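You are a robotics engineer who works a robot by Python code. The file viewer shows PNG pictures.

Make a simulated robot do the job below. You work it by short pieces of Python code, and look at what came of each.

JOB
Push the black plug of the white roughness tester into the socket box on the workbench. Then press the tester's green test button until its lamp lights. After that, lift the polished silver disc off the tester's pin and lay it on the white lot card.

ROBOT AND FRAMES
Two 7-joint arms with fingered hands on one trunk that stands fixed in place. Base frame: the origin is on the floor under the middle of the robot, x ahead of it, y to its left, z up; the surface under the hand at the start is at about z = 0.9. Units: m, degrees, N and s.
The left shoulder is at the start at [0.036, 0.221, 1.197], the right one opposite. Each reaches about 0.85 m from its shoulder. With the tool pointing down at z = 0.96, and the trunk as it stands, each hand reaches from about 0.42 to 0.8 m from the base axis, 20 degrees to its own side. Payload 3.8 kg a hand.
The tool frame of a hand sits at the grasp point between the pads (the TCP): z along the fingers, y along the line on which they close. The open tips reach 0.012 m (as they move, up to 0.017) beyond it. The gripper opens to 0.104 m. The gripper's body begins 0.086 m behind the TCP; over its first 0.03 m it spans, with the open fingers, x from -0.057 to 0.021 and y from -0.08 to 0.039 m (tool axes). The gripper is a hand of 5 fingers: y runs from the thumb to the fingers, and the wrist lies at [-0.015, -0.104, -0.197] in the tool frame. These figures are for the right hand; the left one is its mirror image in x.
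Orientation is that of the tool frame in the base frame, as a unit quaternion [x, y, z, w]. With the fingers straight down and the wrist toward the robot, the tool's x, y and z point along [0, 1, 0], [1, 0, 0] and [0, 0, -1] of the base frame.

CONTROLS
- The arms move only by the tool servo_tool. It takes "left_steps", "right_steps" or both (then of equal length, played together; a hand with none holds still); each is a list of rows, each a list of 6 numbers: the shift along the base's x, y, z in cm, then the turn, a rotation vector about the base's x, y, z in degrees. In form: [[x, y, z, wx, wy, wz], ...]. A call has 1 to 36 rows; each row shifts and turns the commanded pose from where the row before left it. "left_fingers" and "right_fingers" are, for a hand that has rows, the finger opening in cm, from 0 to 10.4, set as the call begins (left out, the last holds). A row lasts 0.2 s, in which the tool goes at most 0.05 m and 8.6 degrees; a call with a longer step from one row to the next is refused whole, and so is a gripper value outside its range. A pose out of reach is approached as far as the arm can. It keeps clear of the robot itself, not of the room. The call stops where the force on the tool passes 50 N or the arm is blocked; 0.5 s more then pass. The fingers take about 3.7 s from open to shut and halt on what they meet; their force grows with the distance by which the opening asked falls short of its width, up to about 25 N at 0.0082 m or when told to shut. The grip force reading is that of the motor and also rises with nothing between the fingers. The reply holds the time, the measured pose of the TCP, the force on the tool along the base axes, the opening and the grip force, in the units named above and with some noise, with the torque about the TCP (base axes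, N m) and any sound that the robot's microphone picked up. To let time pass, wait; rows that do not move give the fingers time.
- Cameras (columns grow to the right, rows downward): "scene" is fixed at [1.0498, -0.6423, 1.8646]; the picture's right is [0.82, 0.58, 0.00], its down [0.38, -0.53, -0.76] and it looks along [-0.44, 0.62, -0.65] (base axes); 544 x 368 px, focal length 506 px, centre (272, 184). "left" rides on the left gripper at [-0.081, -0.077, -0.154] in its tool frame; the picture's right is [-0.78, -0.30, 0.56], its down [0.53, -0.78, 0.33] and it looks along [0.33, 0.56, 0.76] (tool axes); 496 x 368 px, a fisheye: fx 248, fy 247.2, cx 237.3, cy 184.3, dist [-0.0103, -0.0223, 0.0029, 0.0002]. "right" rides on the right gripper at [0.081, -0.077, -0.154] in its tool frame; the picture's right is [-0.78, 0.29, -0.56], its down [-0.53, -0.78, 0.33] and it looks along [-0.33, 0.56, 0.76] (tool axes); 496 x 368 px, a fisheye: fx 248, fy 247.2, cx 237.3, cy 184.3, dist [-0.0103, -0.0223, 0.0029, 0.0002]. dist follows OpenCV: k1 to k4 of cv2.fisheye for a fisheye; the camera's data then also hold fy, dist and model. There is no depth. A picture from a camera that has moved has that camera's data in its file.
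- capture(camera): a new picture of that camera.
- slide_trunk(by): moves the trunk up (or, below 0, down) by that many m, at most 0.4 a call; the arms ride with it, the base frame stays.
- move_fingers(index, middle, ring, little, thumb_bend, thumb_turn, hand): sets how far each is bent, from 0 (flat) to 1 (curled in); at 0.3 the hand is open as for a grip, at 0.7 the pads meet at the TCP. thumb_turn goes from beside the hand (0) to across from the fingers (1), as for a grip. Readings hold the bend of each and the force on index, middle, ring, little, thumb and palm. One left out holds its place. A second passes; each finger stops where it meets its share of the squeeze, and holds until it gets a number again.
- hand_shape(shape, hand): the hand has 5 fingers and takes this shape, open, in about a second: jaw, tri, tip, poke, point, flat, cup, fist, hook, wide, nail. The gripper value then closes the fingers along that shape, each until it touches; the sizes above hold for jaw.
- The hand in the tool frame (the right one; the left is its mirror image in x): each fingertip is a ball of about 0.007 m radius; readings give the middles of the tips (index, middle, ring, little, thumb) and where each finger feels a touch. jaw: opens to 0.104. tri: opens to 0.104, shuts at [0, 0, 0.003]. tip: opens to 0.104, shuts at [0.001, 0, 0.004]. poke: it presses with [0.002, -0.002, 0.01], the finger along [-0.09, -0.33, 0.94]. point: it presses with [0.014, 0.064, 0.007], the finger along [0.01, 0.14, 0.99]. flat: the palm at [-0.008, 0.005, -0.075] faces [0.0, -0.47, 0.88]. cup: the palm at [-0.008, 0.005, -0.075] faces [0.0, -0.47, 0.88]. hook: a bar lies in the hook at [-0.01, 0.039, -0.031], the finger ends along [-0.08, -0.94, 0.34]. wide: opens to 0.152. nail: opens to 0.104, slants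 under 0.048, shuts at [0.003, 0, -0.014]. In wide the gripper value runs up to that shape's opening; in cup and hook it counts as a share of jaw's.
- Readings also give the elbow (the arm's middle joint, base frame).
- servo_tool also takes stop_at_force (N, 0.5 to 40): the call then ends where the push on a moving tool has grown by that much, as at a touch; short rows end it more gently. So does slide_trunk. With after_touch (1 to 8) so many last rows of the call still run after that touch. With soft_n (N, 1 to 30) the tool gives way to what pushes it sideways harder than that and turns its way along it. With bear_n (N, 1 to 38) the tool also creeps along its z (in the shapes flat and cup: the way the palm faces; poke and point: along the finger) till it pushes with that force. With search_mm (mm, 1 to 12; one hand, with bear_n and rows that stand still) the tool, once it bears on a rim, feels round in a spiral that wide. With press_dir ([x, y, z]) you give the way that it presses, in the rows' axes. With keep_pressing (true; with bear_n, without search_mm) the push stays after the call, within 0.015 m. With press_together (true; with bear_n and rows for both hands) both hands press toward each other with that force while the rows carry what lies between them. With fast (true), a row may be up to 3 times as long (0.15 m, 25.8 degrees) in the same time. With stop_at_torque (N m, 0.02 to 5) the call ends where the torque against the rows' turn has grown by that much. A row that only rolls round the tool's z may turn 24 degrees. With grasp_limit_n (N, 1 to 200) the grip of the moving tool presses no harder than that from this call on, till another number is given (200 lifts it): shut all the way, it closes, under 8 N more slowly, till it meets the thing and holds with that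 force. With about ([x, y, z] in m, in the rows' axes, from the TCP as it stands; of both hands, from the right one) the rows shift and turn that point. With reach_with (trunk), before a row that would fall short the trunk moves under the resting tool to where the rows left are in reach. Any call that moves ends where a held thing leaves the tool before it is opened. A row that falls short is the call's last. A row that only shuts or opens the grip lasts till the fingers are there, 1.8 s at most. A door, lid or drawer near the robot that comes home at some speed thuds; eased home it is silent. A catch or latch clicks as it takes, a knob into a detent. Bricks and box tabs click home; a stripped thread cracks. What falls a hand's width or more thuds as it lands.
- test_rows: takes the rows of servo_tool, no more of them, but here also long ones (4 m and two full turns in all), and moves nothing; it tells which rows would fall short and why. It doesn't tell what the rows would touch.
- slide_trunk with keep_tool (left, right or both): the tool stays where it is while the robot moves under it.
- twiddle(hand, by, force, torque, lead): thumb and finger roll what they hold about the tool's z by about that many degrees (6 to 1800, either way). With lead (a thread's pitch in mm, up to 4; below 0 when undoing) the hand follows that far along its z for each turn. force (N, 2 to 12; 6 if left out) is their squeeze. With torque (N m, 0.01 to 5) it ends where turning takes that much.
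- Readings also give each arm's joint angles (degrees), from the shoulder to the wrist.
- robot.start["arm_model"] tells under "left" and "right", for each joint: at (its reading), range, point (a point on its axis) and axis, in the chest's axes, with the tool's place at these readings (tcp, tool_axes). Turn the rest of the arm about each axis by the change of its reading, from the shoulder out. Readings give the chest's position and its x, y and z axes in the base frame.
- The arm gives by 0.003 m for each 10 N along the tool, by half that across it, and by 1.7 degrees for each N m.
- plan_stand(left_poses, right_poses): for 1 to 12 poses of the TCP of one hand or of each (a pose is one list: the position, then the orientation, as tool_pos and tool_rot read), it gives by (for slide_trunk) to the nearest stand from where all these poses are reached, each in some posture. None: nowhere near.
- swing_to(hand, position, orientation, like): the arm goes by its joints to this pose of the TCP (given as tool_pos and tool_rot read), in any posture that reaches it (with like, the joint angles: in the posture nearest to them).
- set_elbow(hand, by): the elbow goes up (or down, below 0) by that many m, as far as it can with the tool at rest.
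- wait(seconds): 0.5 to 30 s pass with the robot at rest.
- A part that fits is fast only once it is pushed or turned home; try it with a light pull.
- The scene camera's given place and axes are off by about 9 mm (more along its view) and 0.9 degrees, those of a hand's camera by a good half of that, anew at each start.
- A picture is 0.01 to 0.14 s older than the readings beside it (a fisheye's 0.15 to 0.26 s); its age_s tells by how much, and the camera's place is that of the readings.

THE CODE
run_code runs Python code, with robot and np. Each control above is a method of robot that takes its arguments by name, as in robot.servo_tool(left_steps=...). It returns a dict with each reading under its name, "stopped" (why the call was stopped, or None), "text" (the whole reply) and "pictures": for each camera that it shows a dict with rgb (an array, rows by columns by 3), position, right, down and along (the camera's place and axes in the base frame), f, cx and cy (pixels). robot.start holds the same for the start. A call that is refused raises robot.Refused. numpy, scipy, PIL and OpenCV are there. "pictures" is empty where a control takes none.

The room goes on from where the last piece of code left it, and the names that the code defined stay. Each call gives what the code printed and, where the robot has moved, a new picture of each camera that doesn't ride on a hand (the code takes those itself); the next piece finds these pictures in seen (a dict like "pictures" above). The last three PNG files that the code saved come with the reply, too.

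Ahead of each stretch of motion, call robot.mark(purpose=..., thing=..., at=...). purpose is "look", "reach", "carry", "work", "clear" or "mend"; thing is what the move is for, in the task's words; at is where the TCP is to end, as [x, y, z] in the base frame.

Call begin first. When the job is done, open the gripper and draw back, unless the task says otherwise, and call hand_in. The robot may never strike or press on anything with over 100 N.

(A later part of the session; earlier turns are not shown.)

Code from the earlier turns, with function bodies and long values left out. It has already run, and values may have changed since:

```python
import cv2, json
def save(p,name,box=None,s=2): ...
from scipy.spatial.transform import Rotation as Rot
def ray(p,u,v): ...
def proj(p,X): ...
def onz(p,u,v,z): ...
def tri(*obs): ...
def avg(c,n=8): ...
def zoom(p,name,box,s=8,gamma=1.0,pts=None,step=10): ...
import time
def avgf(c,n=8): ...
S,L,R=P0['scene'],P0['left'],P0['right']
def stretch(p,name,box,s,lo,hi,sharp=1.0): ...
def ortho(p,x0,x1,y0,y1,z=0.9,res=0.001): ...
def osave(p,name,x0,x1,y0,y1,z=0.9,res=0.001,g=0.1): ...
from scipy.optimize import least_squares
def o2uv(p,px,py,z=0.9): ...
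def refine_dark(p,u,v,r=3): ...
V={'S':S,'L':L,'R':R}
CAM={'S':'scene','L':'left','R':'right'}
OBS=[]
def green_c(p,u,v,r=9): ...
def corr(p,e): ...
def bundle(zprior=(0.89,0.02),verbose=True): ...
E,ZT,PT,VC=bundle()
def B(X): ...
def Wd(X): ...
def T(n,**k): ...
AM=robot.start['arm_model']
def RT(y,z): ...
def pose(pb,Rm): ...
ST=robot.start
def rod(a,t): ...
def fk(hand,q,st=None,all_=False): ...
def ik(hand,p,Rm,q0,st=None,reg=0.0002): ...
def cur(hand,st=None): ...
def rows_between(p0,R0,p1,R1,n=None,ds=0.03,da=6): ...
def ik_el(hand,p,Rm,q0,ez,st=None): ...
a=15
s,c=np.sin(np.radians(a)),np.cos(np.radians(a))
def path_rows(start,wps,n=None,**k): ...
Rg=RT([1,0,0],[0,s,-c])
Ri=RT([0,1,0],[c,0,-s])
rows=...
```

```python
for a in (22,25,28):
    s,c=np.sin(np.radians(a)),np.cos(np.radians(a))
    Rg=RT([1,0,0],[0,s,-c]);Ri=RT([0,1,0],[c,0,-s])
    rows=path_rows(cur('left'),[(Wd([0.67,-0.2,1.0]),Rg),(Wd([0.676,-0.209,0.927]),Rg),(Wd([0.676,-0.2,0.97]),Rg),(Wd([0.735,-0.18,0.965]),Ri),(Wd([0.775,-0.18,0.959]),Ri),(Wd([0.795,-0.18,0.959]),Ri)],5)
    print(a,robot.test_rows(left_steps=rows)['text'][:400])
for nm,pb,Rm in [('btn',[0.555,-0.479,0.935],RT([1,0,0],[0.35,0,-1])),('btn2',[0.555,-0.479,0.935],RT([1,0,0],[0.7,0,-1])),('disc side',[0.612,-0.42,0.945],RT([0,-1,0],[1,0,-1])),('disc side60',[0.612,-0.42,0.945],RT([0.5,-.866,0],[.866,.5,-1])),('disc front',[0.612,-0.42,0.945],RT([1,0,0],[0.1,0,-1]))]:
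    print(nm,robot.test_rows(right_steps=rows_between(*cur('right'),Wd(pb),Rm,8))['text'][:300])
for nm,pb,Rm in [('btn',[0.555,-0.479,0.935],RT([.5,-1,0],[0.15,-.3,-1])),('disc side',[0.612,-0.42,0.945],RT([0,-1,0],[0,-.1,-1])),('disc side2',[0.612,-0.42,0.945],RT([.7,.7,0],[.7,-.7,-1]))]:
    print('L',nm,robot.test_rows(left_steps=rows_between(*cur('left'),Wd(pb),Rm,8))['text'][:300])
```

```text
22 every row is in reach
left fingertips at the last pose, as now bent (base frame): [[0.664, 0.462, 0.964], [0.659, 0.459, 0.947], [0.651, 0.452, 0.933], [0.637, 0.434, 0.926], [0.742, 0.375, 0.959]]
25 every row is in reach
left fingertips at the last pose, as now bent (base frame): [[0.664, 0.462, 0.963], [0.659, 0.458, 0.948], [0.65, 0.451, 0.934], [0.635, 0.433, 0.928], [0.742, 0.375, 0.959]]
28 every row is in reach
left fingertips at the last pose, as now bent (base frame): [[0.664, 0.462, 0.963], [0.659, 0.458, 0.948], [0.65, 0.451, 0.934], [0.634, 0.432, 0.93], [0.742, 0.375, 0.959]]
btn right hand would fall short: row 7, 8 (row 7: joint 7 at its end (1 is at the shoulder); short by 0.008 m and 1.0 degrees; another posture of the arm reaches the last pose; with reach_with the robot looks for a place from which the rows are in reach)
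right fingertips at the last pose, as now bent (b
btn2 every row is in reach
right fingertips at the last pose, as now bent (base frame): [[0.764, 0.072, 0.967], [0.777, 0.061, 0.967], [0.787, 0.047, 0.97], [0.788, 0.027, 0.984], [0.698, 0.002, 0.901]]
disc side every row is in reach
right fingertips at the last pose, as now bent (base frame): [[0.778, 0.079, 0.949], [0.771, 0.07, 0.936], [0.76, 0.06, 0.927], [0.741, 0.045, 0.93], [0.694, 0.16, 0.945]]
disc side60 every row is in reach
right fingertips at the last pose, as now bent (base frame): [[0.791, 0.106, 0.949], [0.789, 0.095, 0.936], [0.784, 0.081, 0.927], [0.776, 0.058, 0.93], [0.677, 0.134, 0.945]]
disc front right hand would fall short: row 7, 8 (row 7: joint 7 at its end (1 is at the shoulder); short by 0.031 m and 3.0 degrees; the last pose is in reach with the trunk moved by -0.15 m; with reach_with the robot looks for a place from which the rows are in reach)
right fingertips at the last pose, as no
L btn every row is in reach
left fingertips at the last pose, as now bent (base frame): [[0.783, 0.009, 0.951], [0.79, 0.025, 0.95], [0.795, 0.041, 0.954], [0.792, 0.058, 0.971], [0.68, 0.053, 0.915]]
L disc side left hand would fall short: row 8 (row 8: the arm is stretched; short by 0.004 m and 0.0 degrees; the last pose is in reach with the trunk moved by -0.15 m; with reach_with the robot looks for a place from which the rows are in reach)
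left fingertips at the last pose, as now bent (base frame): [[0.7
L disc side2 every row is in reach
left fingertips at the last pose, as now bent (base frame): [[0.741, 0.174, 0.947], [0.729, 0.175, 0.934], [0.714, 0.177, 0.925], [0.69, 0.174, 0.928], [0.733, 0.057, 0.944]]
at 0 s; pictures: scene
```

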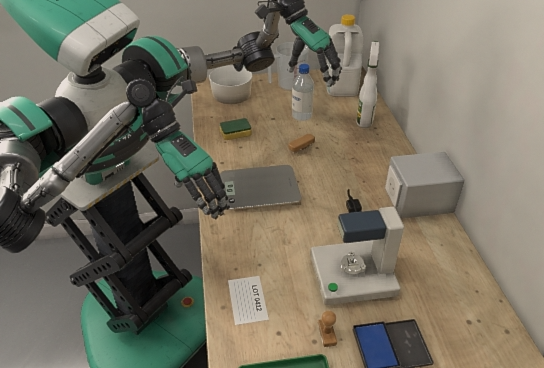

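```python
from scipy.spatial.transform import Slerp
from scipy.ndimage import gaussian_filter1d
def smooth_rows(start,wps,ds=0.03,da=6.5,n=None,blend=0.05):
    ps=np.array([start[0]]+[w[0] for w in wps],float); Rs=Rot.from_matrix([start[1]]+[w[1] for w in wps])
    seg=np.array([max(np.linalg.norm(ps[i+1]-ps[i])/ds,np.degrees((Rs[i+1]*Rs[i].inv()).magnitude())/da,1e-3) for i in range(len(wps))])
    t=np.r_[0,np.cumsum(seg)]; tot=t[-1]; t/=tot
    n=n or int(min(36,max(2,np.ceil(tot+2))))
    v=np.minimum(1,np.minimum(np.arange(1,n+1),np.arange(n,0,-1))/3.); s=np.clip(np.r_[0,np.cumsum(v)/v.sum()],0,1)
    g=np.linspace(0,1,401); Pp=np.stack([np.interp(g,t,ps[:,k]) for k in range(3)],1)
    rv=(Slerp(t,Rs)(g)*Rs[0].inv()).as_rotvec(); A=np.c_[Pp,rv]
    if len(wps)>1 and blend>0:
        ext=np.r_[2*A[0]-A[:0:-1],A,2*A[-1]-A[-2::-1]]; A=gaussian_filter1d(ext,blend*400,axis=0)[400:801]
    Q=np.stack([np.interp(s,g,A[:,k]) for k in range(6)],1); RR=Rot.from_rotvec(Q[:,3:])
    return [list(map(float,np.r_[(Q[i+1,:3]-Q[i,:3])*100,(RR[i+1]*RR[i].inv()).as_rotvec(degrees=True)])) for i in range(n)]
ST=dict(robot.start)
def upd(r,hand=None,full=False):
    ST.update({k:v for k,v in r.items() if k!='pictures'})
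    if full: print(r['text']); return r
    print('t',r.get('clock'),'stopped:',r['stopped'],'chest',r.get('chest position'))
    known=set(robot.start)
    for k in r:
        if k not in known: print(' ',k,r[k])
    for l in r['text'].split('\n'):
        if l.split(':')[0] not in r: print('  >',l)
    if hand:
        p,Rm=cur(hand); print(' pos(b)',B(p),'y(b)',B(Rm[:,1]).round(3),'z(b)',B(Rm[:,2]).round(3),'F(b)',B(ST[hand+'_ft_force']).round(1),'T(b)',B(ST[hand+'_wrist_torque']).round(2))
        print(' grip',ST[hand+'_grip_width'],ST[hand+'_grip_force'],'ff',ST[hand+'_finger forces'],'bend',ST[hand+'_bend']); print(' tips',ST[hand+'_fingertips']); print(' q',ST[hand+'_joint angles'],'elbow(b)',B(ST[hand+'_elbow']))
    return r
def go(hand,wps,fingers=None,ds=0.03,da=6.5,n=None,blend=0.05,test=True,extra=0,**kw):
    rows=smooth_rows(cur(hand),[(Wd(p),Rm) for p,Rm in wps],ds,da,n,blend)+[[0.]*6]*extra
    if test:
        t=robot.test_rows(**{hand+'_steps':rows})['text']
        if not t.startswith('every row'): print('NOT RUN',t); return None
    a={hand+'_steps':rows}
    if fingers is not None: a[hand+'_fingers']=fingers
    return upd(robot.servo_tool(**a,**kw),hand)
def mark(purpose,thing,pb): robot.mark(purpose=purpose,thing=thing,at=[float(x) for x in Wd(pb)])
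STS={}
def shot(name,c,n=8):
    time.sleep(0.4); V[name]=avgf(c,n); CAM[name]=c; VC[name]=corr(V[name],E[c]); STS[name]=dict(ST); return VC[name]
AL=24; sa,ca=np.sin(np.radians(AL)),np.cos(np.radians(AL))
Rg=RT([1,0,0],[0,sa,-ca])
mark('reach','black plug',[0.676,-0.209,0.927])
upd(robot.hand_shape(shape='tri',hand='left'),'left')
go('left',[([0.635,-0.17,1.015],Rg)],fingers=5.6)
p=shot('L1','left'); save(p,'l.png')
```

```text
t 0.9 stopped: None chest [-0.004, 0.0005, 1.2003]
 pos(b) [ 0.566  -0.0477  1.2495] y(b) [ 0.723 -0.69   0.   ] z(b) [ 0.  0. -1.] F(b) [ 0.  -0.1  0.4] T(b) [-0.02  0.05  0.01]
 grip 0.1018 0.1 ff [0.0, 0.1, 0.0, 0.0, 0.0, 0.0] bend [0.31, 0.3, 0.92, 0.92, 0.3, 0.97]
 tips [[-0.0082, 0.0574, 0.0026], [0.0091, 0.0594, 0.0033], [0.025, -0.0082, -0.0498], [0.0363, -0.009, -0.0559], [0.0001, -0.0586, 0.002]]
 q [79.5, 65.4, -23.6, 106.3, 75.0, -110.3, 26.3] elbow(b) [0.4542 0.231  1.1877]
t 3.8 stopped: None chest [-0.0038, 0.0003, 1.2003]
  left joints allow a turn about the tool's z of [130.0, -60.0]
 pos(b) [ 0.6335 -0.1697  1.0139] y(b) [1.    0.006 0.001] z(b) [-0.001  0.411 -0.912] F(b) [ 0.  -0.7  0.7] T(b) [-0.01  0.01 -0.01]
 grip 0.0555 0.2 ff [0.1, 0.1, 0.0, 0.0, 0.1, 0.1] bend [0.49, 0.48, 0.95, 0.96, 0.49, 1.0]
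 tips [[-0.0087, 0.0344, 0.0039], [0.0092, 0.0347, 0.0039], [0.0251, -0.0072, -0.0549], [0.0356, -0.0079, -0.0609], [-0.0008, -0.0353, 0.0021]]
 q [78.9, 36.7, -64.9, 80.5, 30.2, -113.6, 60.4] elbow(b) [0.4594 0.0778 1.1361]
at 4 s; pictures: scene, l.png
```

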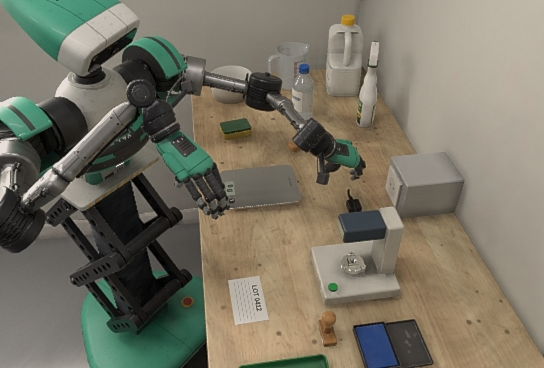

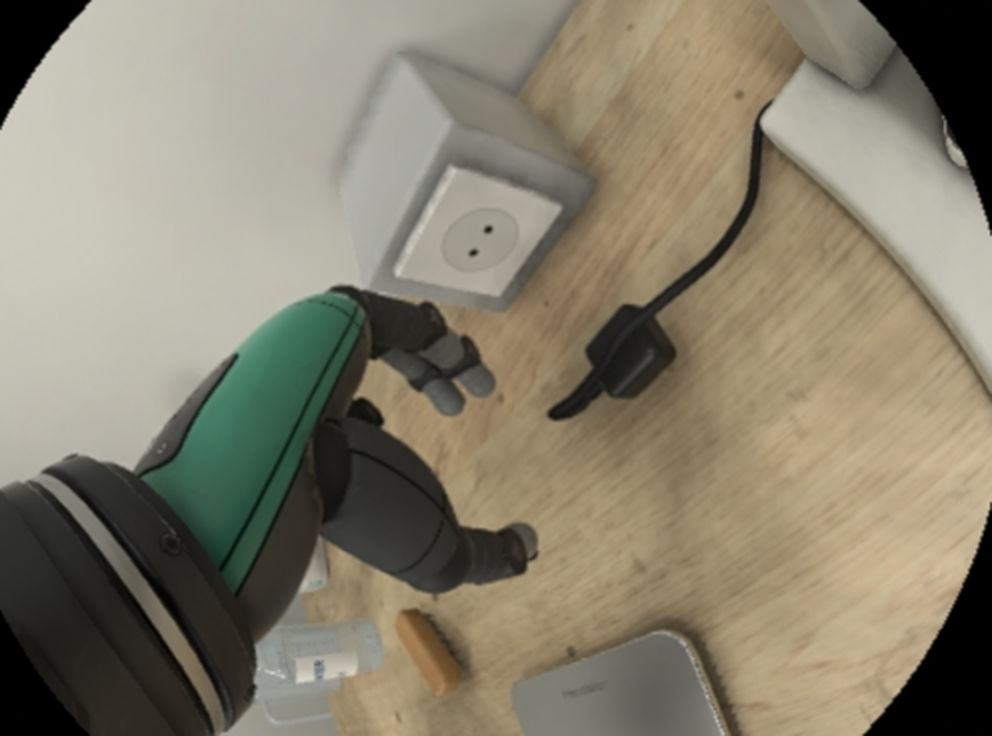

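```python
p=VC['L1']
for k in PT:
    uv=proj(p,PT[k])
    if 0<uv[0]<496 and 0<uv[1]<368: print(k,uv)
def tips_w(hand,st=None):
    st=st or ST; pp,Rm=cur(hand,st); return np.array(st[hand+'_fingertips'])@Rm.T+pp
zoom(p,'l.png',(265,135,355,220),11,0.5)
zoom(p,'l2.png',(185,70,305,300),4,0.9,pts=list(proj(p,tips_w('left')))+[proj(p,PT[k]) for k in PT])
shot('R1','right');shot('S1','scene')
zoom(VC['S1'],'s.png',(290,110,420,225),8,0.7,pts=list(proj(VC['S1'],tips_w('left'))))
```

```text
holeL [240.3191 122.1294]
holeR [247.8229 110.1993]
k12 [372.921   42.8681]
k14 [289.8832 323.7725]
k15 [221.437  234.2429]
k6 [253.3892 196.1936]
k7 [220.2792 296.6639]
at 4 s; pictures: l.png, l2.png, s.png
```

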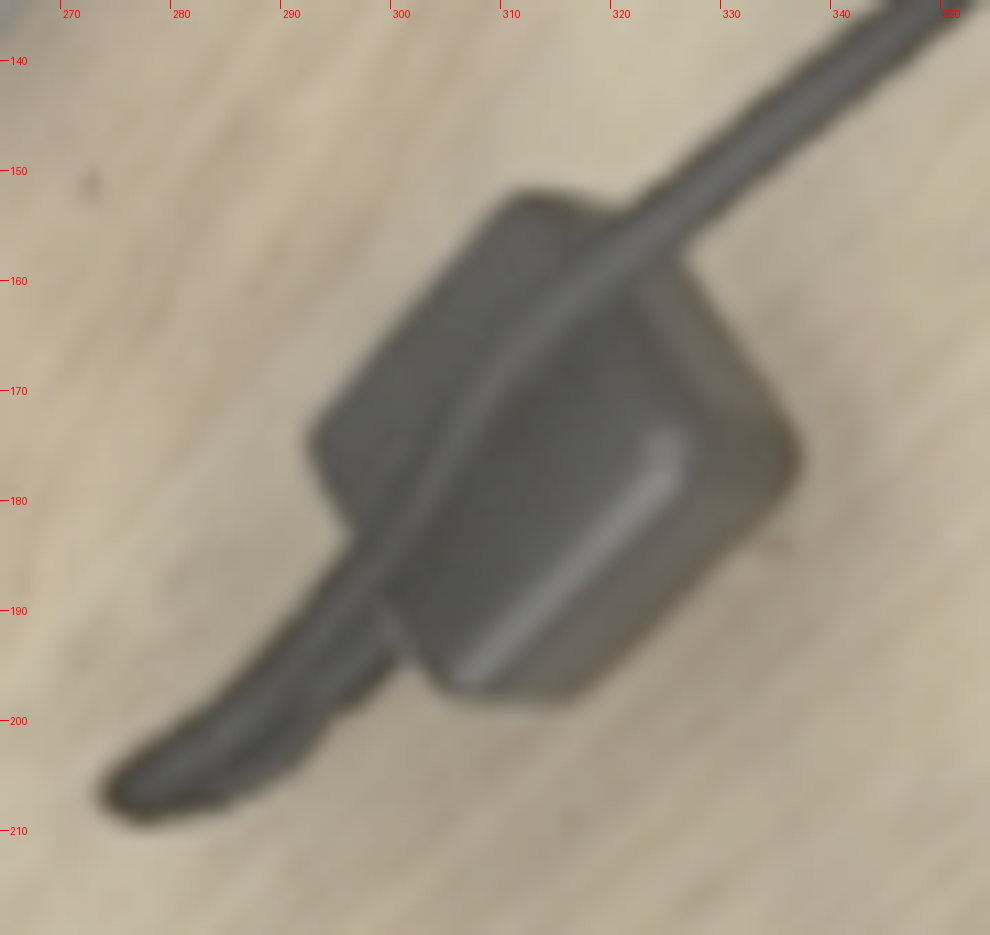

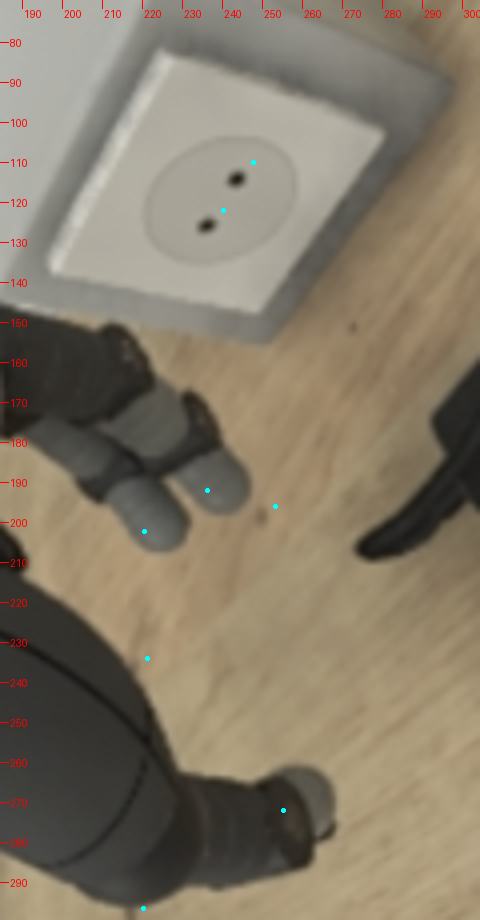

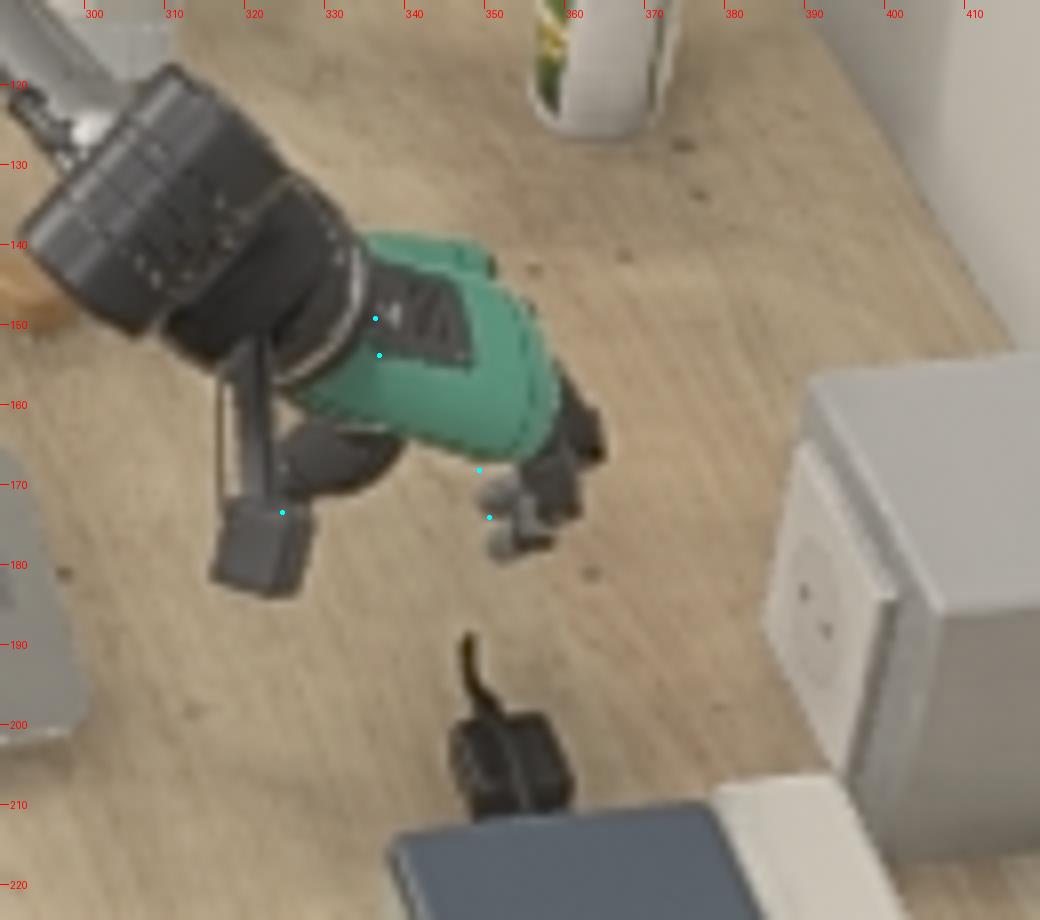

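```python
FIX=[] # (view, X, u, v, sigma)
def bundle(zprior=(0.89,0.02),verbose=True):
    names=sorted({o[0] for o in OBS}); vns=[v for v in V if any(o[1]==v for o in OBS) or any(o[0]==v for o in FIX)]
    X0=[PT[n] if n in PT else tri(*[(VC[o[1]],o[2],o[3]) for o in OBS if o[0]==n])[0] for n in names]
    ci={'scene':0,'left':1,'right':2}; nv=len(vns)
    def unpack(x): return x[:18].reshape(3,6),x[18],x[19:19+6*nv].reshape(nv,6),x[19+6*nv:].reshape(-1,3)
    idx={vn:[i for i,o in enumerate(OBS) if o[1]==vn] for vn in vns}
    pi=np.array([names.index(o[0]) for o in OBS]); UV=np.array([o[2:4] for o in OBS],float); SG=np.array([o[4] for o in OBS])
    isk=np.array([n.startswith('k') for n in names])
    DS=np.array([[.0004]*3+[.001]*3 if CAM[v]!='scene' else [1e-5]*6 for v in vns])
    def f(x):
        E,z,D,X=unpack(x); r=np.zeros((len(OBS),2)); rf=np.zeros((len(FIX),2))
        for j,vn in enumerate(vns):
            i=idx[vn]; pc_=corr(V[vn],E[ci[CAM[vn]]]+D[j])
            if i: r[i]=(proj(pc_,X[pi[i]])-UV[i])/SG[i,None]
            for m,o in enumerate(FIX):
                if o[0]==vn: rf[m]=(proj(pc_,o[1])-o[2:4])/o[4]
        pr=[E[0]/np.array([.006,.006,.01,.01,.01,.01]),(E[1:]/np.array([.003,.003,.005,.006,.006,.006])).ravel(),[(z-zprior[0])/zprior[1]],(X[isk,2]-z)/0.0003,(D/DS).ravel()]
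        return np.concatenate([r.ravel(),rf.ravel()]+pr)
    x0=np.concatenate([np.ravel([E[c] for c in ci]),[ZT],np.zeros(6*nv),np.ravel(X0)])
    s=least_squares(f,x0,loss='soft_l1',f_scale=2,x_scale=0.001,max_nfev=40)
    E_,z,D,X=unpack(s.x); ff=f(s.x); r=ff[:2*len(OBS)].reshape(-1,2)*SG[:,None]
    if verbose:
        print('z',z,'rms',np.sqrt((r**2).mean())); print(np.c_[E_[:,:3]*1000,np.degrees(E_[:,3:])].round(2))
        for o,rr in zip(OBS,r):
            if np.linalg.norm(rr)>0.8: print(o[0],o[1],rr)
        for o,rr in zip(FIX,ff[2*len(OBS):2*len(OBS)+2*len(FIX)].reshape(-1,2)): print('fix',o[0],(rr*o[4]).round(1),end='; ')
        print()
    return {c:E_[i] for c,i in ci.items()},z,dict(zip(names,X)),{vn:corr(V[vn],E_[ci[CAM[vn]]]+(D[vns.index(vn)] if vn in vns else 0)) for vn in V}
for k,uv in {'holeL':(236.3,126),'holeR':(243.7,114.3),'k12':(369.3,47),'k14':(285.5,325.5),'k6':(250,198.5)}.items():
    OBS.append((k,'L1',*refine_dark(V['L1'],*uv),0.3))
OBS.append(('k16','L1',*refine_dark(V['L1'],272.7,151.5),0.3));OBS.append(('k16','S',*refine_dark(V['S'],379,198),0.4));OBS.append(('k16','R',*refine_dark(V['R'],14,67),0.4))
tw=tips_w('left')
FIX+=[('L1',tw[0],239,190,0.7),('L1',tw[1],223.8,199.7,0.7),('L1',tw[4],259,270,1.0),('S1',tw[0],352.7,177.2,0.5),('S1',tw[1],351.5,171.2,0.5)]
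E,ZT,PT,VC=bundle()
for k in ('holeL','holeR','button'): print(k,B(PT[k]))
zoom(VC['R1'],'r.png',(0,0,496,368),2,0.7,pts=list(proj(VC['R1'],tips_w('right')))+list(proj(VC['R1'],tips_w('left'))),step=50)
zoom(VC['S1'],'s.png',(165,170,245,230),12,0.6,pts=list(proj(VC['S1'],tips_w('right'))))
zoom(VC['L1'],'l.png',(205,170,280,290),8,0.7,pts=list(proj(VC['L1'],tips_w('left'))))
```

```text
z 0.8983517977597019 rms 0.1410812902244159
[[ 1.25 -8.83 10.74  0.42 -0.78 -0.72]
 [-3.14 -1.16 -6.46 -0.46  0.1   0.01]
 [-2.63  1.39 -3.   -0.65 -0.49  0.14]]
fix L1 [0.2 0.1]; fix L1 [-0.4  0.7]; fix L1 [-1.1 -1.5]; fix S1 [-0.1  0.2]; fix S1 [-0.1  0.2]; 
holeL [ 0.7813 -0.1653  0.9637]
holeR [ 0.7824 -0.1842  0.9632]
button [ 0.553  -0.4719  0.9395]
at 4 s; pictures: r.png, s.png, l.png
```

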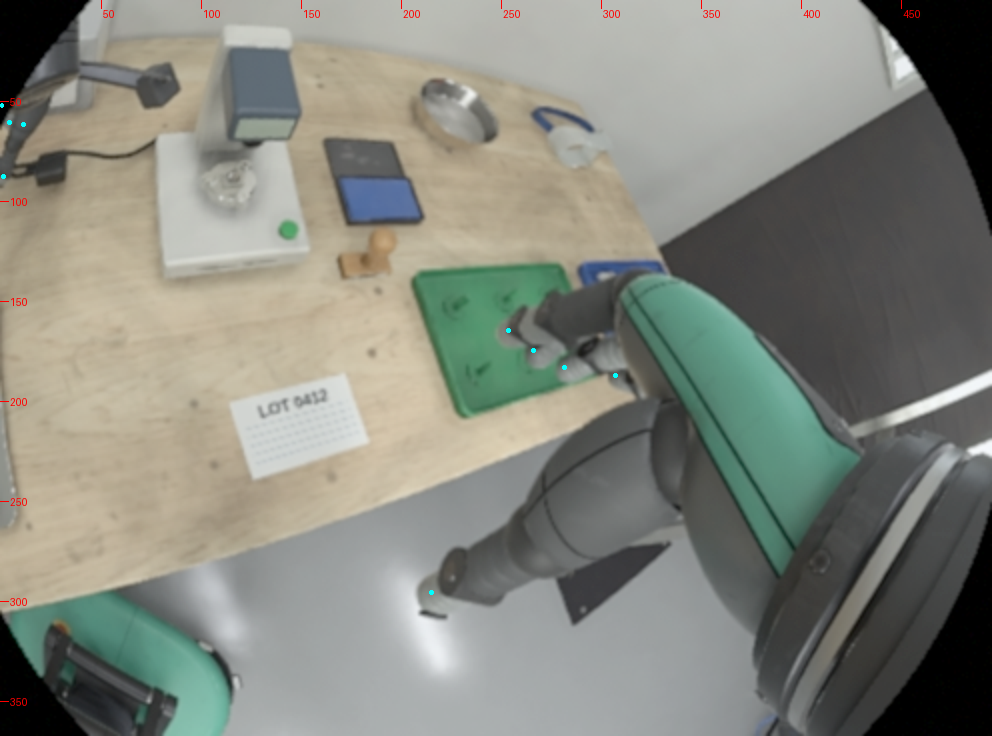

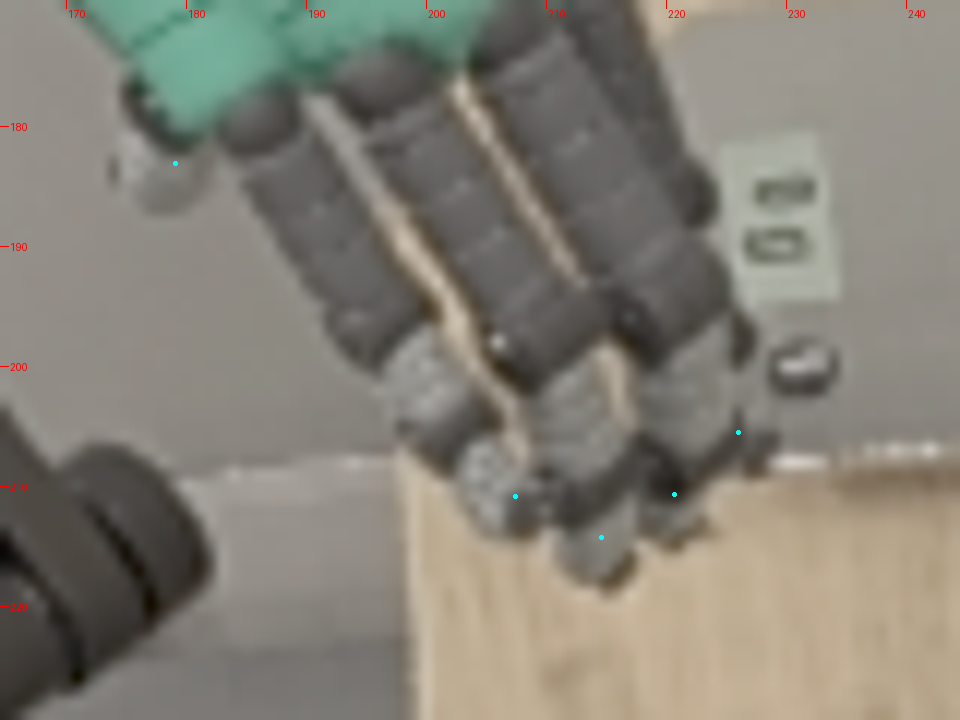

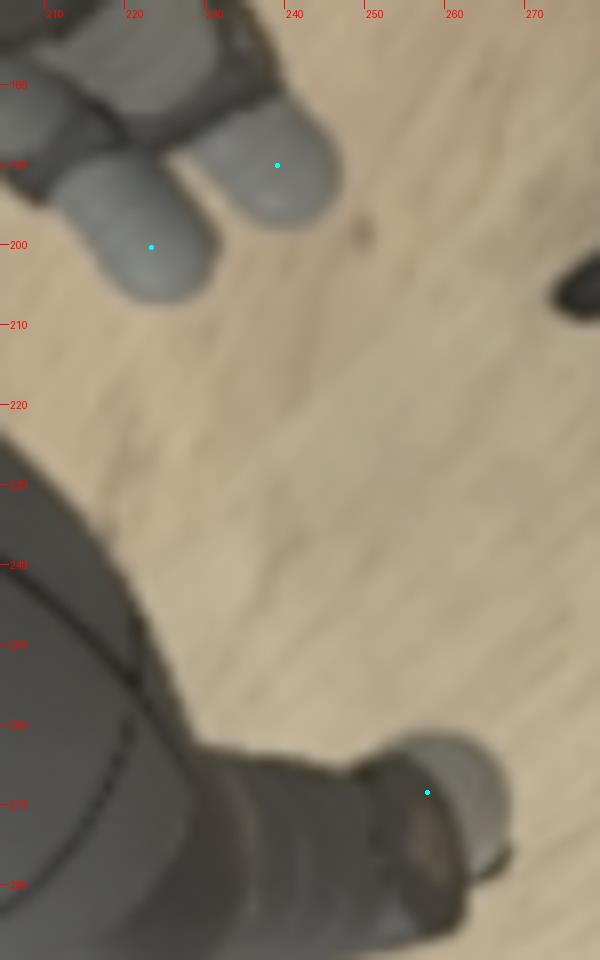

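```python
tr=(tips_w('right')+tips_w('right',robot.start))/2
FIX+=[('S1',tr[4],178.3,183.3,0.7),('S1',tr[3],206.5,210.5,0.7),('S1',tr[2],214.3,214.5,0.7),('R',tips_w('right',robot.start)[4],217,296.3,1.5),('R',tips_w('right',robot.start)[0],255,165.5,1.5)]
E,ZT,PT,VC=bundle()
for k in ('holeL','holeR','button'): print(k,B(PT[k]))
def contour(p,box,thr=None,up=4):
    g=cv2.cvtColor(p['fl'],cv2.COLOR_RGB2GRAY)[box[1]:box[3],box[0]:box[2]]
    if thr is None: thr=(np.percentile(g,5)+np.percentile(g,60))/2
    G=cv2.resize(g,None,fx=up,fy=up,interpolation=cv2.INTER_CUBIC)
    cs,_=cv2.findContours((G<thr).astype(np.uint8),cv2.RETR_EXTERNAL,cv2.CHAIN_APPROX_NONE)
    c=max(cs,key=cv2.contourArea)[:,0,:].astype(float); return ((c+.5)/up-.5+box[:2])[::3]
def excl(c,*circles):
    m=np.ones(len(c),bool)
    for u,v,r in circles: m&=(np.hypot(c[:,0]-u,c[:,1]-v)>r) if r>0 else (np.hypot(c[:,0]-u,c[:,1]-v)<-r)
    return c[m]
CS={'L1':excl(contour(VC['L1'],(280,140,350,210)),(315,175,-27),(327,152,8),(295,191,9)),
'L':excl(contour(VC['L'],(292,155,326,190)),(309,172,-12),(310,160,4),(305,184,5)),
'R':excl(contour(VC['R'],(10,68,42,100)),(25.5,84,-12),(33,75,5),(14,84,5.5)),
'S':excl(contour(VC['S'],(340,192,368,211)),(353.5,205,-10),(350.5,196,3.7))}
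CS['S']=CS['S'][CS['S'][:,1]<209]
def ray_box_dist(O,Dd,h):
    t0=-(O*Dd).sum(1); lo=t0-0.04; hi=t0+0.04
    def sd(t):
        q=np.abs(O+Dd*t[:,None])-h; return np.linalg.norm(np.maximum(q,0),axis=1)+np.minimum(q.max(1),0)
    for i in range(40):
        a=lo+(hi-lo)*.382;b=lo+(hi-lo)*.618; m=sd(a)<sd(b); hi=np.where(m,b,hi); lo=np.where(m,lo,a)
    return sd((lo+hi)/2)
def fitbox(CS,x0,sig):
    rs=[(*ray(VC[v],*uv),VC[v]['f']) for v in CS for uv in CS[v]]
    O=B(np.array([r[0] for r in rs]));Dd=B(np.array([r[1] for r in rs])); wt=np.array([r[2] for r in rs])/np.linalg.norm(O-x0[:3],axis=1)
    def f(x):
        Rm=Rot.from_rotvec(x[3:6]).as_matrix()
        return np.r_[(ray_box_dist((O-x[:3])@Rm,Dd@Rm,x[6:9]-x[9])-x[9])*wt/0.5,(x-x0)/sig]
    s=least_squares(f,x0,loss='soft_l1',x_scale=np.array(sig),diff_step=None,jac='3-point'); print('rms px',np.sqrt((s.fun[:-10]**2).mean())*.5); return s.x
xb=fitbox(CS,np.array([0.671,-0.203,0.929,0,0,0,0.016,0.018,0.01,0.003]),np.array([.02]*3+[.3]*3+[.01]*3+[.002]))
print(xb[:3],np.degrees(xb[3:6]),xb[6:9]*2000,xb[9]*1000)
def boxpts(x):
    Rm=Rot.from_rotvec(x[3:6]).as_matrix(); t=np.linspace(-1,1,9); P_=[]
    for a in (-1,1):
        for b in (-1,1):
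            for s in t: P_+=[(a,b,s),(a,s,b),(s,a,b)]
    return Wd((np.array(P_)*x[6:9])@Rm.T+x[:3])
Rp=Rot.from_rotvec(xb[3:6]).as_matrix()
pins=[Wd(xb[:3]+Rp@[s*0.0095,0,-xb[8]-0.019]) for s in(-1,1)]; print(B(np.array(pins)),proj(VC['R'],pins),proj(VC['L1'],pins))
zoom(VC['L1'],'l.png',(265,135,355,220),11,0.5,pts=list(proj(VC['L1'],boxpts(xb)))+list(proj(VC['L1'],pins)))
```

```text
z 0.8983219035945036 rms 0.14110958703294862
[[ 2.15 -8.78 13.29  0.43 -0.79 -0.72]
 [-3.07 -1.13 -5.68 -0.48  0.09  0.01]
 [-3.71  0.99 -2.57 -0.64 -0.49  0.14]]
fix L1 [0.2 0.1]; fix L1 [-0.4  0.7]; fix L1 [-1.  -1.2]; fix S1 [-0.1  0.2]; fix S1 [-0.1  0.2]; fix S1 [ 0.2 -0.2]; fix S1 [0.3 0.4]; fix S1 [-0.3 -0.2]; fix R [-0.2  0.1]; fix R [ 0.1 -0.2]; 
holeL [ 0.7813 -0.1649  0.9636]
holeR [ 0.7824 -0.1838  0.9631]
button [ 0.5535 -0.4711  0.9394]
rms px 0.28376864973429045
[ 0.6719 -0.203   0.9286] [-1.06   -1.162   1.3336] [33.996  37.7913 22.8022] 4.806123623367301
[[ 0.663  -0.2038  0.898 ]
 [ 0.682  -0.2034  0.8984]] [[26.7034 95.5828]
 [27.4751 89.0476]] [[335.4646 184.5286]
 [326.9364 171.4815]]
at 4 s; pictures: l.png
```

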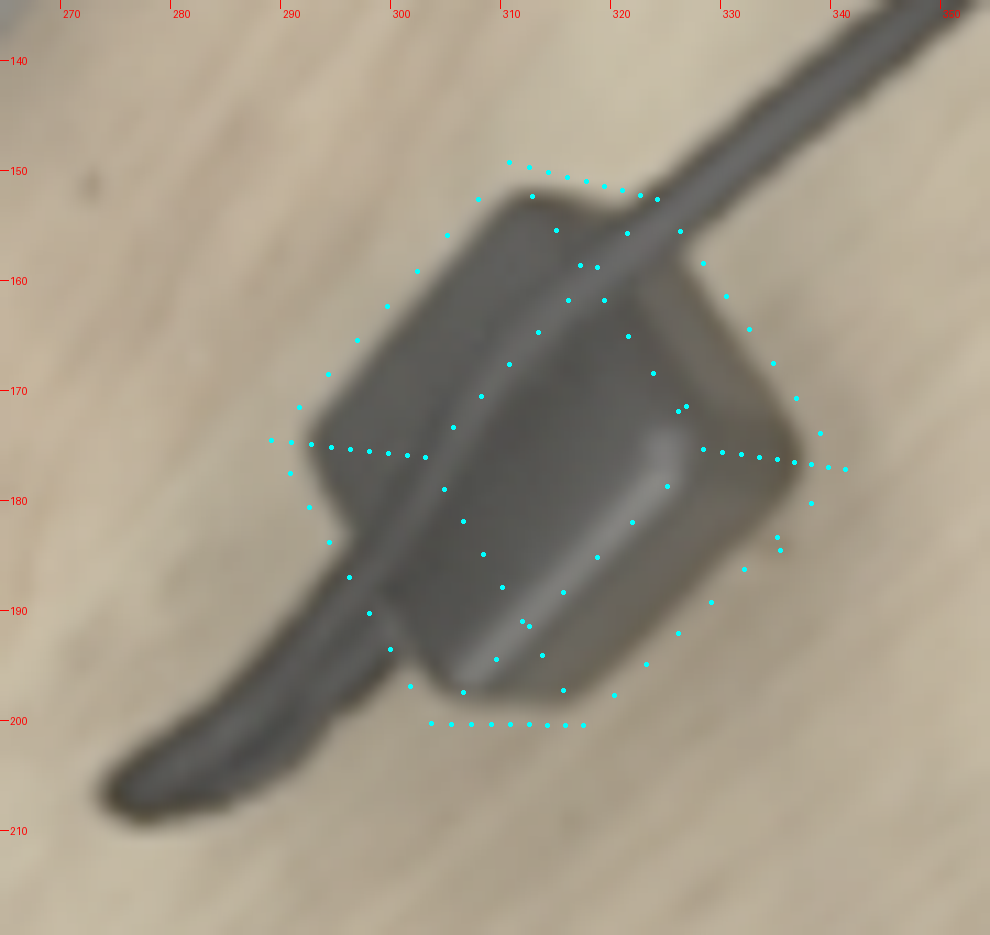

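```python
def edge_pts(p,a,b,n=15,half=3):
    g=cv2.GaussianBlur(p['fl'],(0,0),0.6); a=np.array(a,float);b=np.array(b,float); t=(b-a)/np.linalg.norm(b-a); nn=np.array([-t[1],t[0]]); out=[]
    ss=np.arange(-half,half+.01,0.25)
    for f in np.linspace(0.12,0.88,n):
        c=a+(b-a)*f; uv=(c+ss[:,None]*nn).astype(np.float32)
        v=cv2.remap(g,uv[None,:,0],uv[None,:,1],cv2.INTER_CUBIC)[0]; d=np.linalg.norm(np.gradient(v,axis=0),axis=1); w=np.maximum(d-0.7*d.max(),0); out.append(c+nn*(w@ss)/w.sum())
    return np.array(out)
def line_z(vn,a,b,z,**k):
    X=B(np.array([onz(VC[vn],*uv,z) for uv in edge_pts(VC[vn],a,b,**k)])); c=X.mean(0); _,s,Vt=np.linalg.svd(X-c); an=np.degrees(np.arctan2(Vt[0,1],Vt[0,0])); print(vn,c,'ang',round((an+45)%90-45,2),'rms',round(s[1]/np.sqrt(len(X))*1000,2))
line_z('L1',(280.5,102.5),(249.5,147.5),0.923)
line_z('L1',(224,81.5),(196,135.5),1.004)
line_z('L1',(251.5,155.5),(298.5,91),ZT)
line_z('L',(259,192.3),(270.3,161),0.923,half=2)
line_z('R',(9.5,56.7),(37.2,51),0.923,half=2)
line_z('S',(407,186),(463,180),1.016)
line_z('S',(391,156.5),(445,151.5),1.016)
line_z('S',(207,330),(200,215),ZT)
T('head FL top',S=(338.5,214.5),L=(353.5,59.5),R=(117.5,55.5))
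for a in (20,22,24):
    s,c=np.sin(np.radians(a)),np.cos(np.radians(a)); Y=Rot.from_rotvec([0,0,1.5],degrees=True).as_matrix()
    Rg=Y@RT([1,0,0],[0,s,-c]);Ri=Y@RT([0,1,0],[c,0,-s])
    rows=path_rows(cur('left'),[(Wd([0.672,-0.205,0.933]),Rg),(Wd([0.672,-0.2,0.97]),Rg),(Wd([0.725,-0.175,0.967]),Ri),(Wd([0.765,-0.175,0.965]),Ri),(Wd([0.785,-0.175,0.965]),Ri)],5)
    print(a,robot.test_rows(left_steps=rows)['text'][:200])
```

```text
L1 [ 0.7826 -0.1764  0.923 ] ang 0.95 rms 0.2
L1 [ 0.7903 -0.1743  1.004 ] ang 1.26 rms 0.39
L1 [ 0.7933 -0.1767  0.8983] ang 0.66 rms 0.81
L [ 0.7827 -0.1729  0.923 ] ang 0.88 rms 0.29
R [ 0.783  -0.1744  0.923 ] ang 1.21 rms 0.34
S [ 0.8702 -0.2373  1.016 ] ang 1.66 rms 0.39
S [ 0.8707 -0.1079  1.016 ] ang 0.36 rms 1.32
S [ 0.2564 -0.3537  0.8983] ang 1.49 rms 0.23
head FL top [0.6832 0.1153 1.0841] bench [ 0.5749 -0.3866  1.0841] [1.1 0.2 1.3]
20 every row is in reach
left fingertips at the last pose, as now bent (base frame): [[0.671, 0.444, 0.974], [0.667, 0.439, 0.957], [0.653, 0.367, 0.962], [0.647, 0.359, 0.953], [0.718, 0.391, 0.966]]
22 every row is in reach
left fingertips at the last pose, as now bent (base frame): [[0.671, 0.444, 0.974], [0.666, 0.439, 0.957], [0.653, 0.367, 0.964], [0.647, 0.359, 0.956], [0.718, 0.391, 0.965]]
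24 every row is in reach
left fingertips at the last pose, as now bent (base frame): [[0.671, 0.444, 0.973], [0.666, 0.439, 0.957], [0.653, 0.367, 0.966], [0.647, 0.359, 0.958], [0.718, 0.391, 0.965]]
at 4 s; pictures: scene
```

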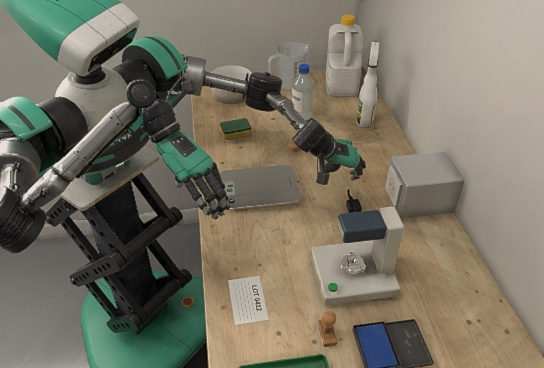

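```python
AL=22; sa,ca=np.sin(np.radians(AL)),np.cos(np.radians(AL)); Y=Rot.from_rotvec([0,0,1.2],degrees=True).as_matrix()
Rg=Y@RT([1,0,0],[0,sa,-ca])
mark('reach','black plug',[0.672,-0.2045,0.933])
go('left',[([0.672,-0.203,0.978],Rg),([0.672,-0.2045,0.933],Rg)],fingers=5.0,ds=0.018,blend=0.06)
p=shot('L2','left'); 
print(B(tips_w('left')))
zoom(p,'l.png',(190,160,320,290),7,0.6,pts=list(proj(p,boxpts(xb)))+list(proj(p,pins))+list(proj(p,tips_w('left'))))
save(p,'l2.png')
```

```text
t 5.8 stopped: None chest [-0.0038, 0.0004, 1.2003]
  left joints allow a turn about the tool's z of [100.0, -30.0]
 pos(b) [ 0.6732 -0.2045  0.9338] y(b) [1.    0.017 0.   ] z(b) [-0.006  0.37  -0.929] F(b) [-0.3 -0.2 -0.6] T(b) [-0.01 -0.04 -0.01]
 grip 0.0492 0.1 ff [0.1, 0.1, 0.0, 0.0, 0.0, 0.0] bend [0.51, 0.51, 0.95, 0.96, 0.51, 1.0]
 tips [[-0.0091, 0.0318, 0.0042], [0.0097, 0.0328, 0.0038], [0.0251, -0.0072, -0.0549], [0.0373, -0.0082, -0.0621], [0.0005, -0.0332, 0.0038]]
 q [75.2, 27.7, -66.1, 60.8, 25.6, -98.8, 61.2] elbow(b) [0.4413 0.0392 1.1165]
[[ 0.7051 -0.2108  0.9265]
 [ 0.7058 -0.1935  0.9339]
 [ 0.666  -0.2016  0.9941]
 [ 0.6648 -0.193   1.0053]
 [ 0.64   -0.2032  0.9305]]
at 6 s; pictures: scene, l.png, l2.png
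```

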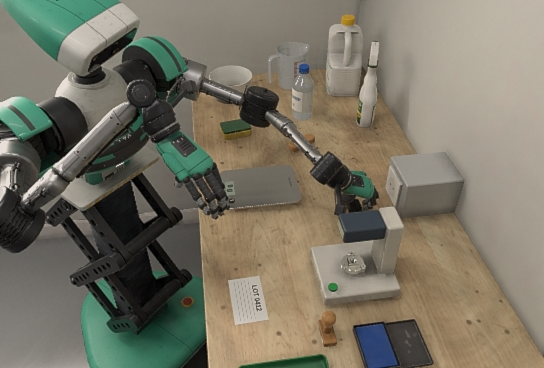

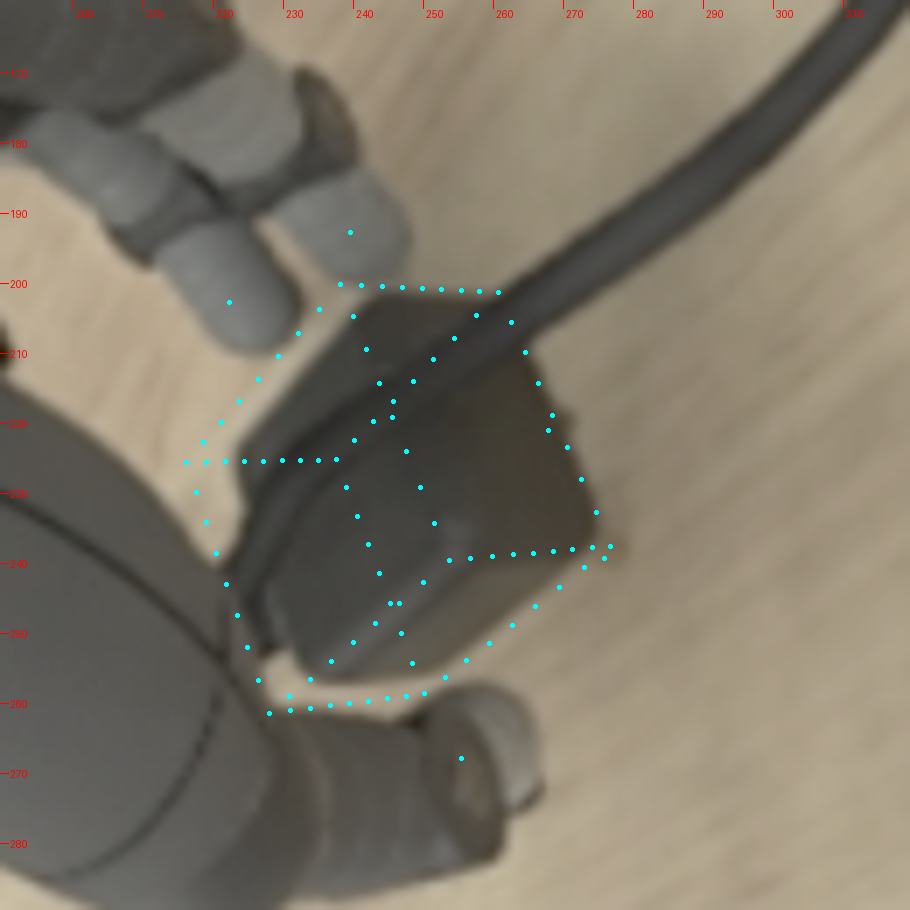

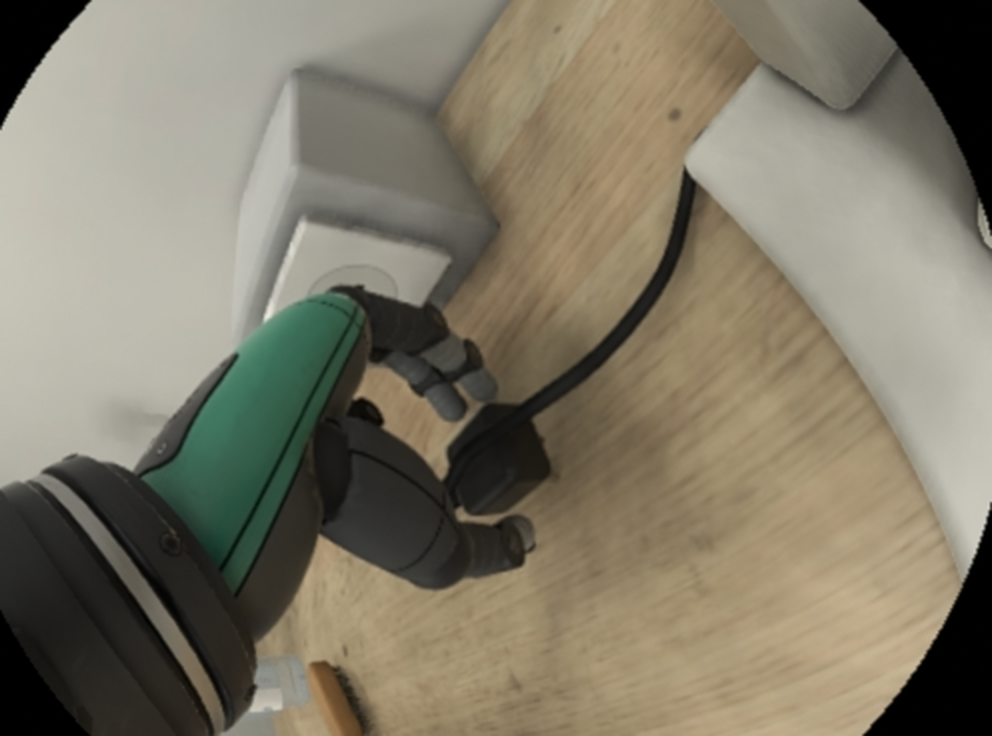

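```python
OBS.append(('k12','L2',*refine_dark(V['L2'],337,57),0.4))
mark('reach','black plug',[0.672,-0.2055,0.933])
d=Wd([-0.1,-0.1,-0.06])
upd(robot.servo_tool(left_steps=[[*map(float,d),0,0,0]]+[[0.]*6]*5,left_fingers=0),'left')
p=shot('L3','left'); print(B(tips_w('left')))
zoom(p,'l.png',(190,160,320,290),7,0.6,pts=list(proj(p,boxpts(xb)))+list(proj(p,pins))+list(proj(p,tips_w('left'))))
```

```text
t 8.1 stopped: None chest [-0.0038, 0.0004, 1.2003]
  left_mean force [-0.12, -0.06, -0.07]
  left_touch [[-0.0087, 0.0184, 0.0043], [0.0089, 0.0186, 0.0042], None, None, [-0.0001, -0.0182, 0.0034]]
  right_mean force [0.1, -0.22, -0.11]
  left joints allow a turn about the tool's z of [100.0, -30.0]
 pos(b) [ 0.6718 -0.2053  0.9341] y(b) [1.    0.017 0.002] z(b) [-0.005  0.371 -0.929] F(b) [ 0.8 -0.9  0.5] T(b) [0.01 0.01 0.01]
 grip 0.0285 25.1 ff [12.0, 12.1, 0.0, 0.1, 24.0, 0.0] bend [0.58, 0.59, 1.0, 1.0, 0.57, 1.0]
 tips [[-0.0085, 0.0223, 0.0044], [0.0091, 0.0229, 0.0035], [0.0254, -0.0058, -0.065], [0.0375, -0.0059, -0.0702], [0.0, -0.024, 0.0032]]
 q [75.2, 27.6, -66.1, 60.9, 25.6, -98.9, 61.3] elbow(b) [0.4441 0.0371 1.1158]
[[ 0.6942 -0.2112  0.9269]
 [ 0.6945 -0.1952  0.9343]
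 [ 0.6659 -0.2059  1.0039]
 [ 0.6656 -0.1966  1.0132]
 [ 0.6478 -0.2045  0.9311]]
at 8 s; pictures: scene, l.png
```

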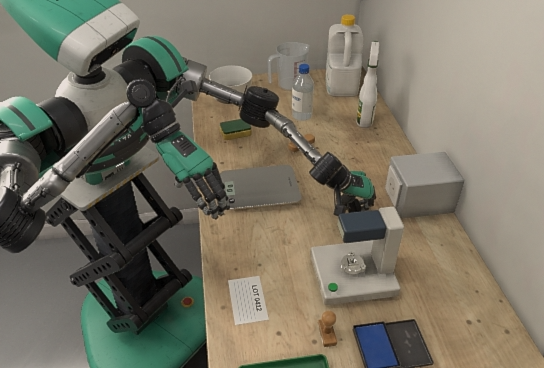

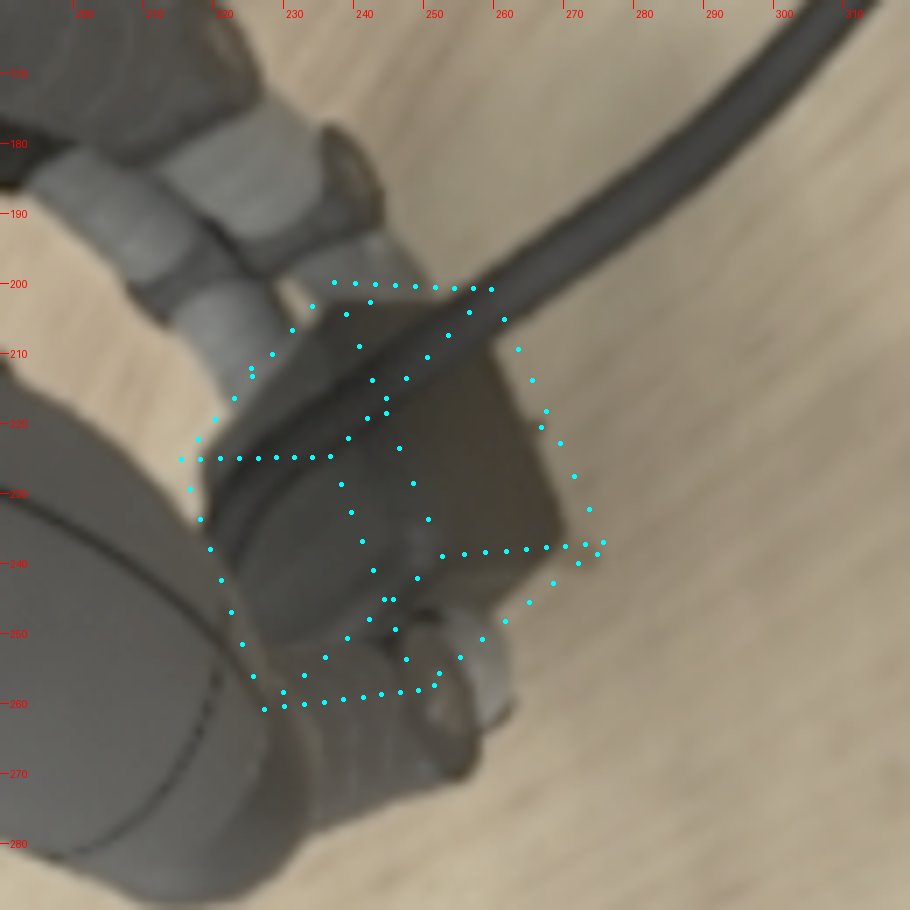

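```python
Ri=Y@RT([0,1,0],[np.cos(np.radians(25)),0,-np.sin(np.radians(25))])
mark('carry','black plug',[0.718,-0.1755,0.966])
go('left',[([0.673,-0.204,0.958],Rg),([0.718,-0.1755,0.966],Ri)],ds=0.01,da=6.5,blend=0.05,stop_at_force=9)
p=shot('L4','left',12); shot('S4','scene',12); shot('R4','right',12)
save(p,'l.png'); zoom(VC['S4'],'s.png',(325,150,420,225),10,0.6); zoom(p,'l2.png',(190,140,320,290),6,0.6)
```

```text
t 13.4 stopped: None chest [-0.0028, -0.0006, 1.1996]
  left_touch [[-0.0076, 0.0162, 0.0038], [0.0101, 0.0185, 0.004], None, None, [0.0037, -0.0189, 0.0033]]
  left joints allow a turn about the tool's z of [360.0, -30.0]
 pos(b) [ 0.7184 -0.1771  0.9646] y(b) [-0.019  1.     0.006] z(b) [ 0.908  0.02  -0.419] F(b) [ 0.4 -4.4 -3.7] T(b) [ 0.14 -0.02  0.03]
 grip 0.0267 25.0 ff [11.8, 13.8, 0.0, 0.0, 20.8, 0.0] bend [0.59, 0.59, 1.0, 1.0, 0.58, 1.0]
 tips [[-0.0087, 0.0207, 0.004], [0.0091, 0.0229, 0.0035], [0.0246, -0.0034, -0.0652], [0.0368, -0.0065, -0.0709], [0.003, -0.0233, 0.0028]]
 q [58.9, 16.9, -47.7, 57.0, -24.8, -109.7, 169.0] elbow(b) [0.3942 0.0146 1.0429]
at 13 s; pictures: scene, l.png, s.png, l2.png
```

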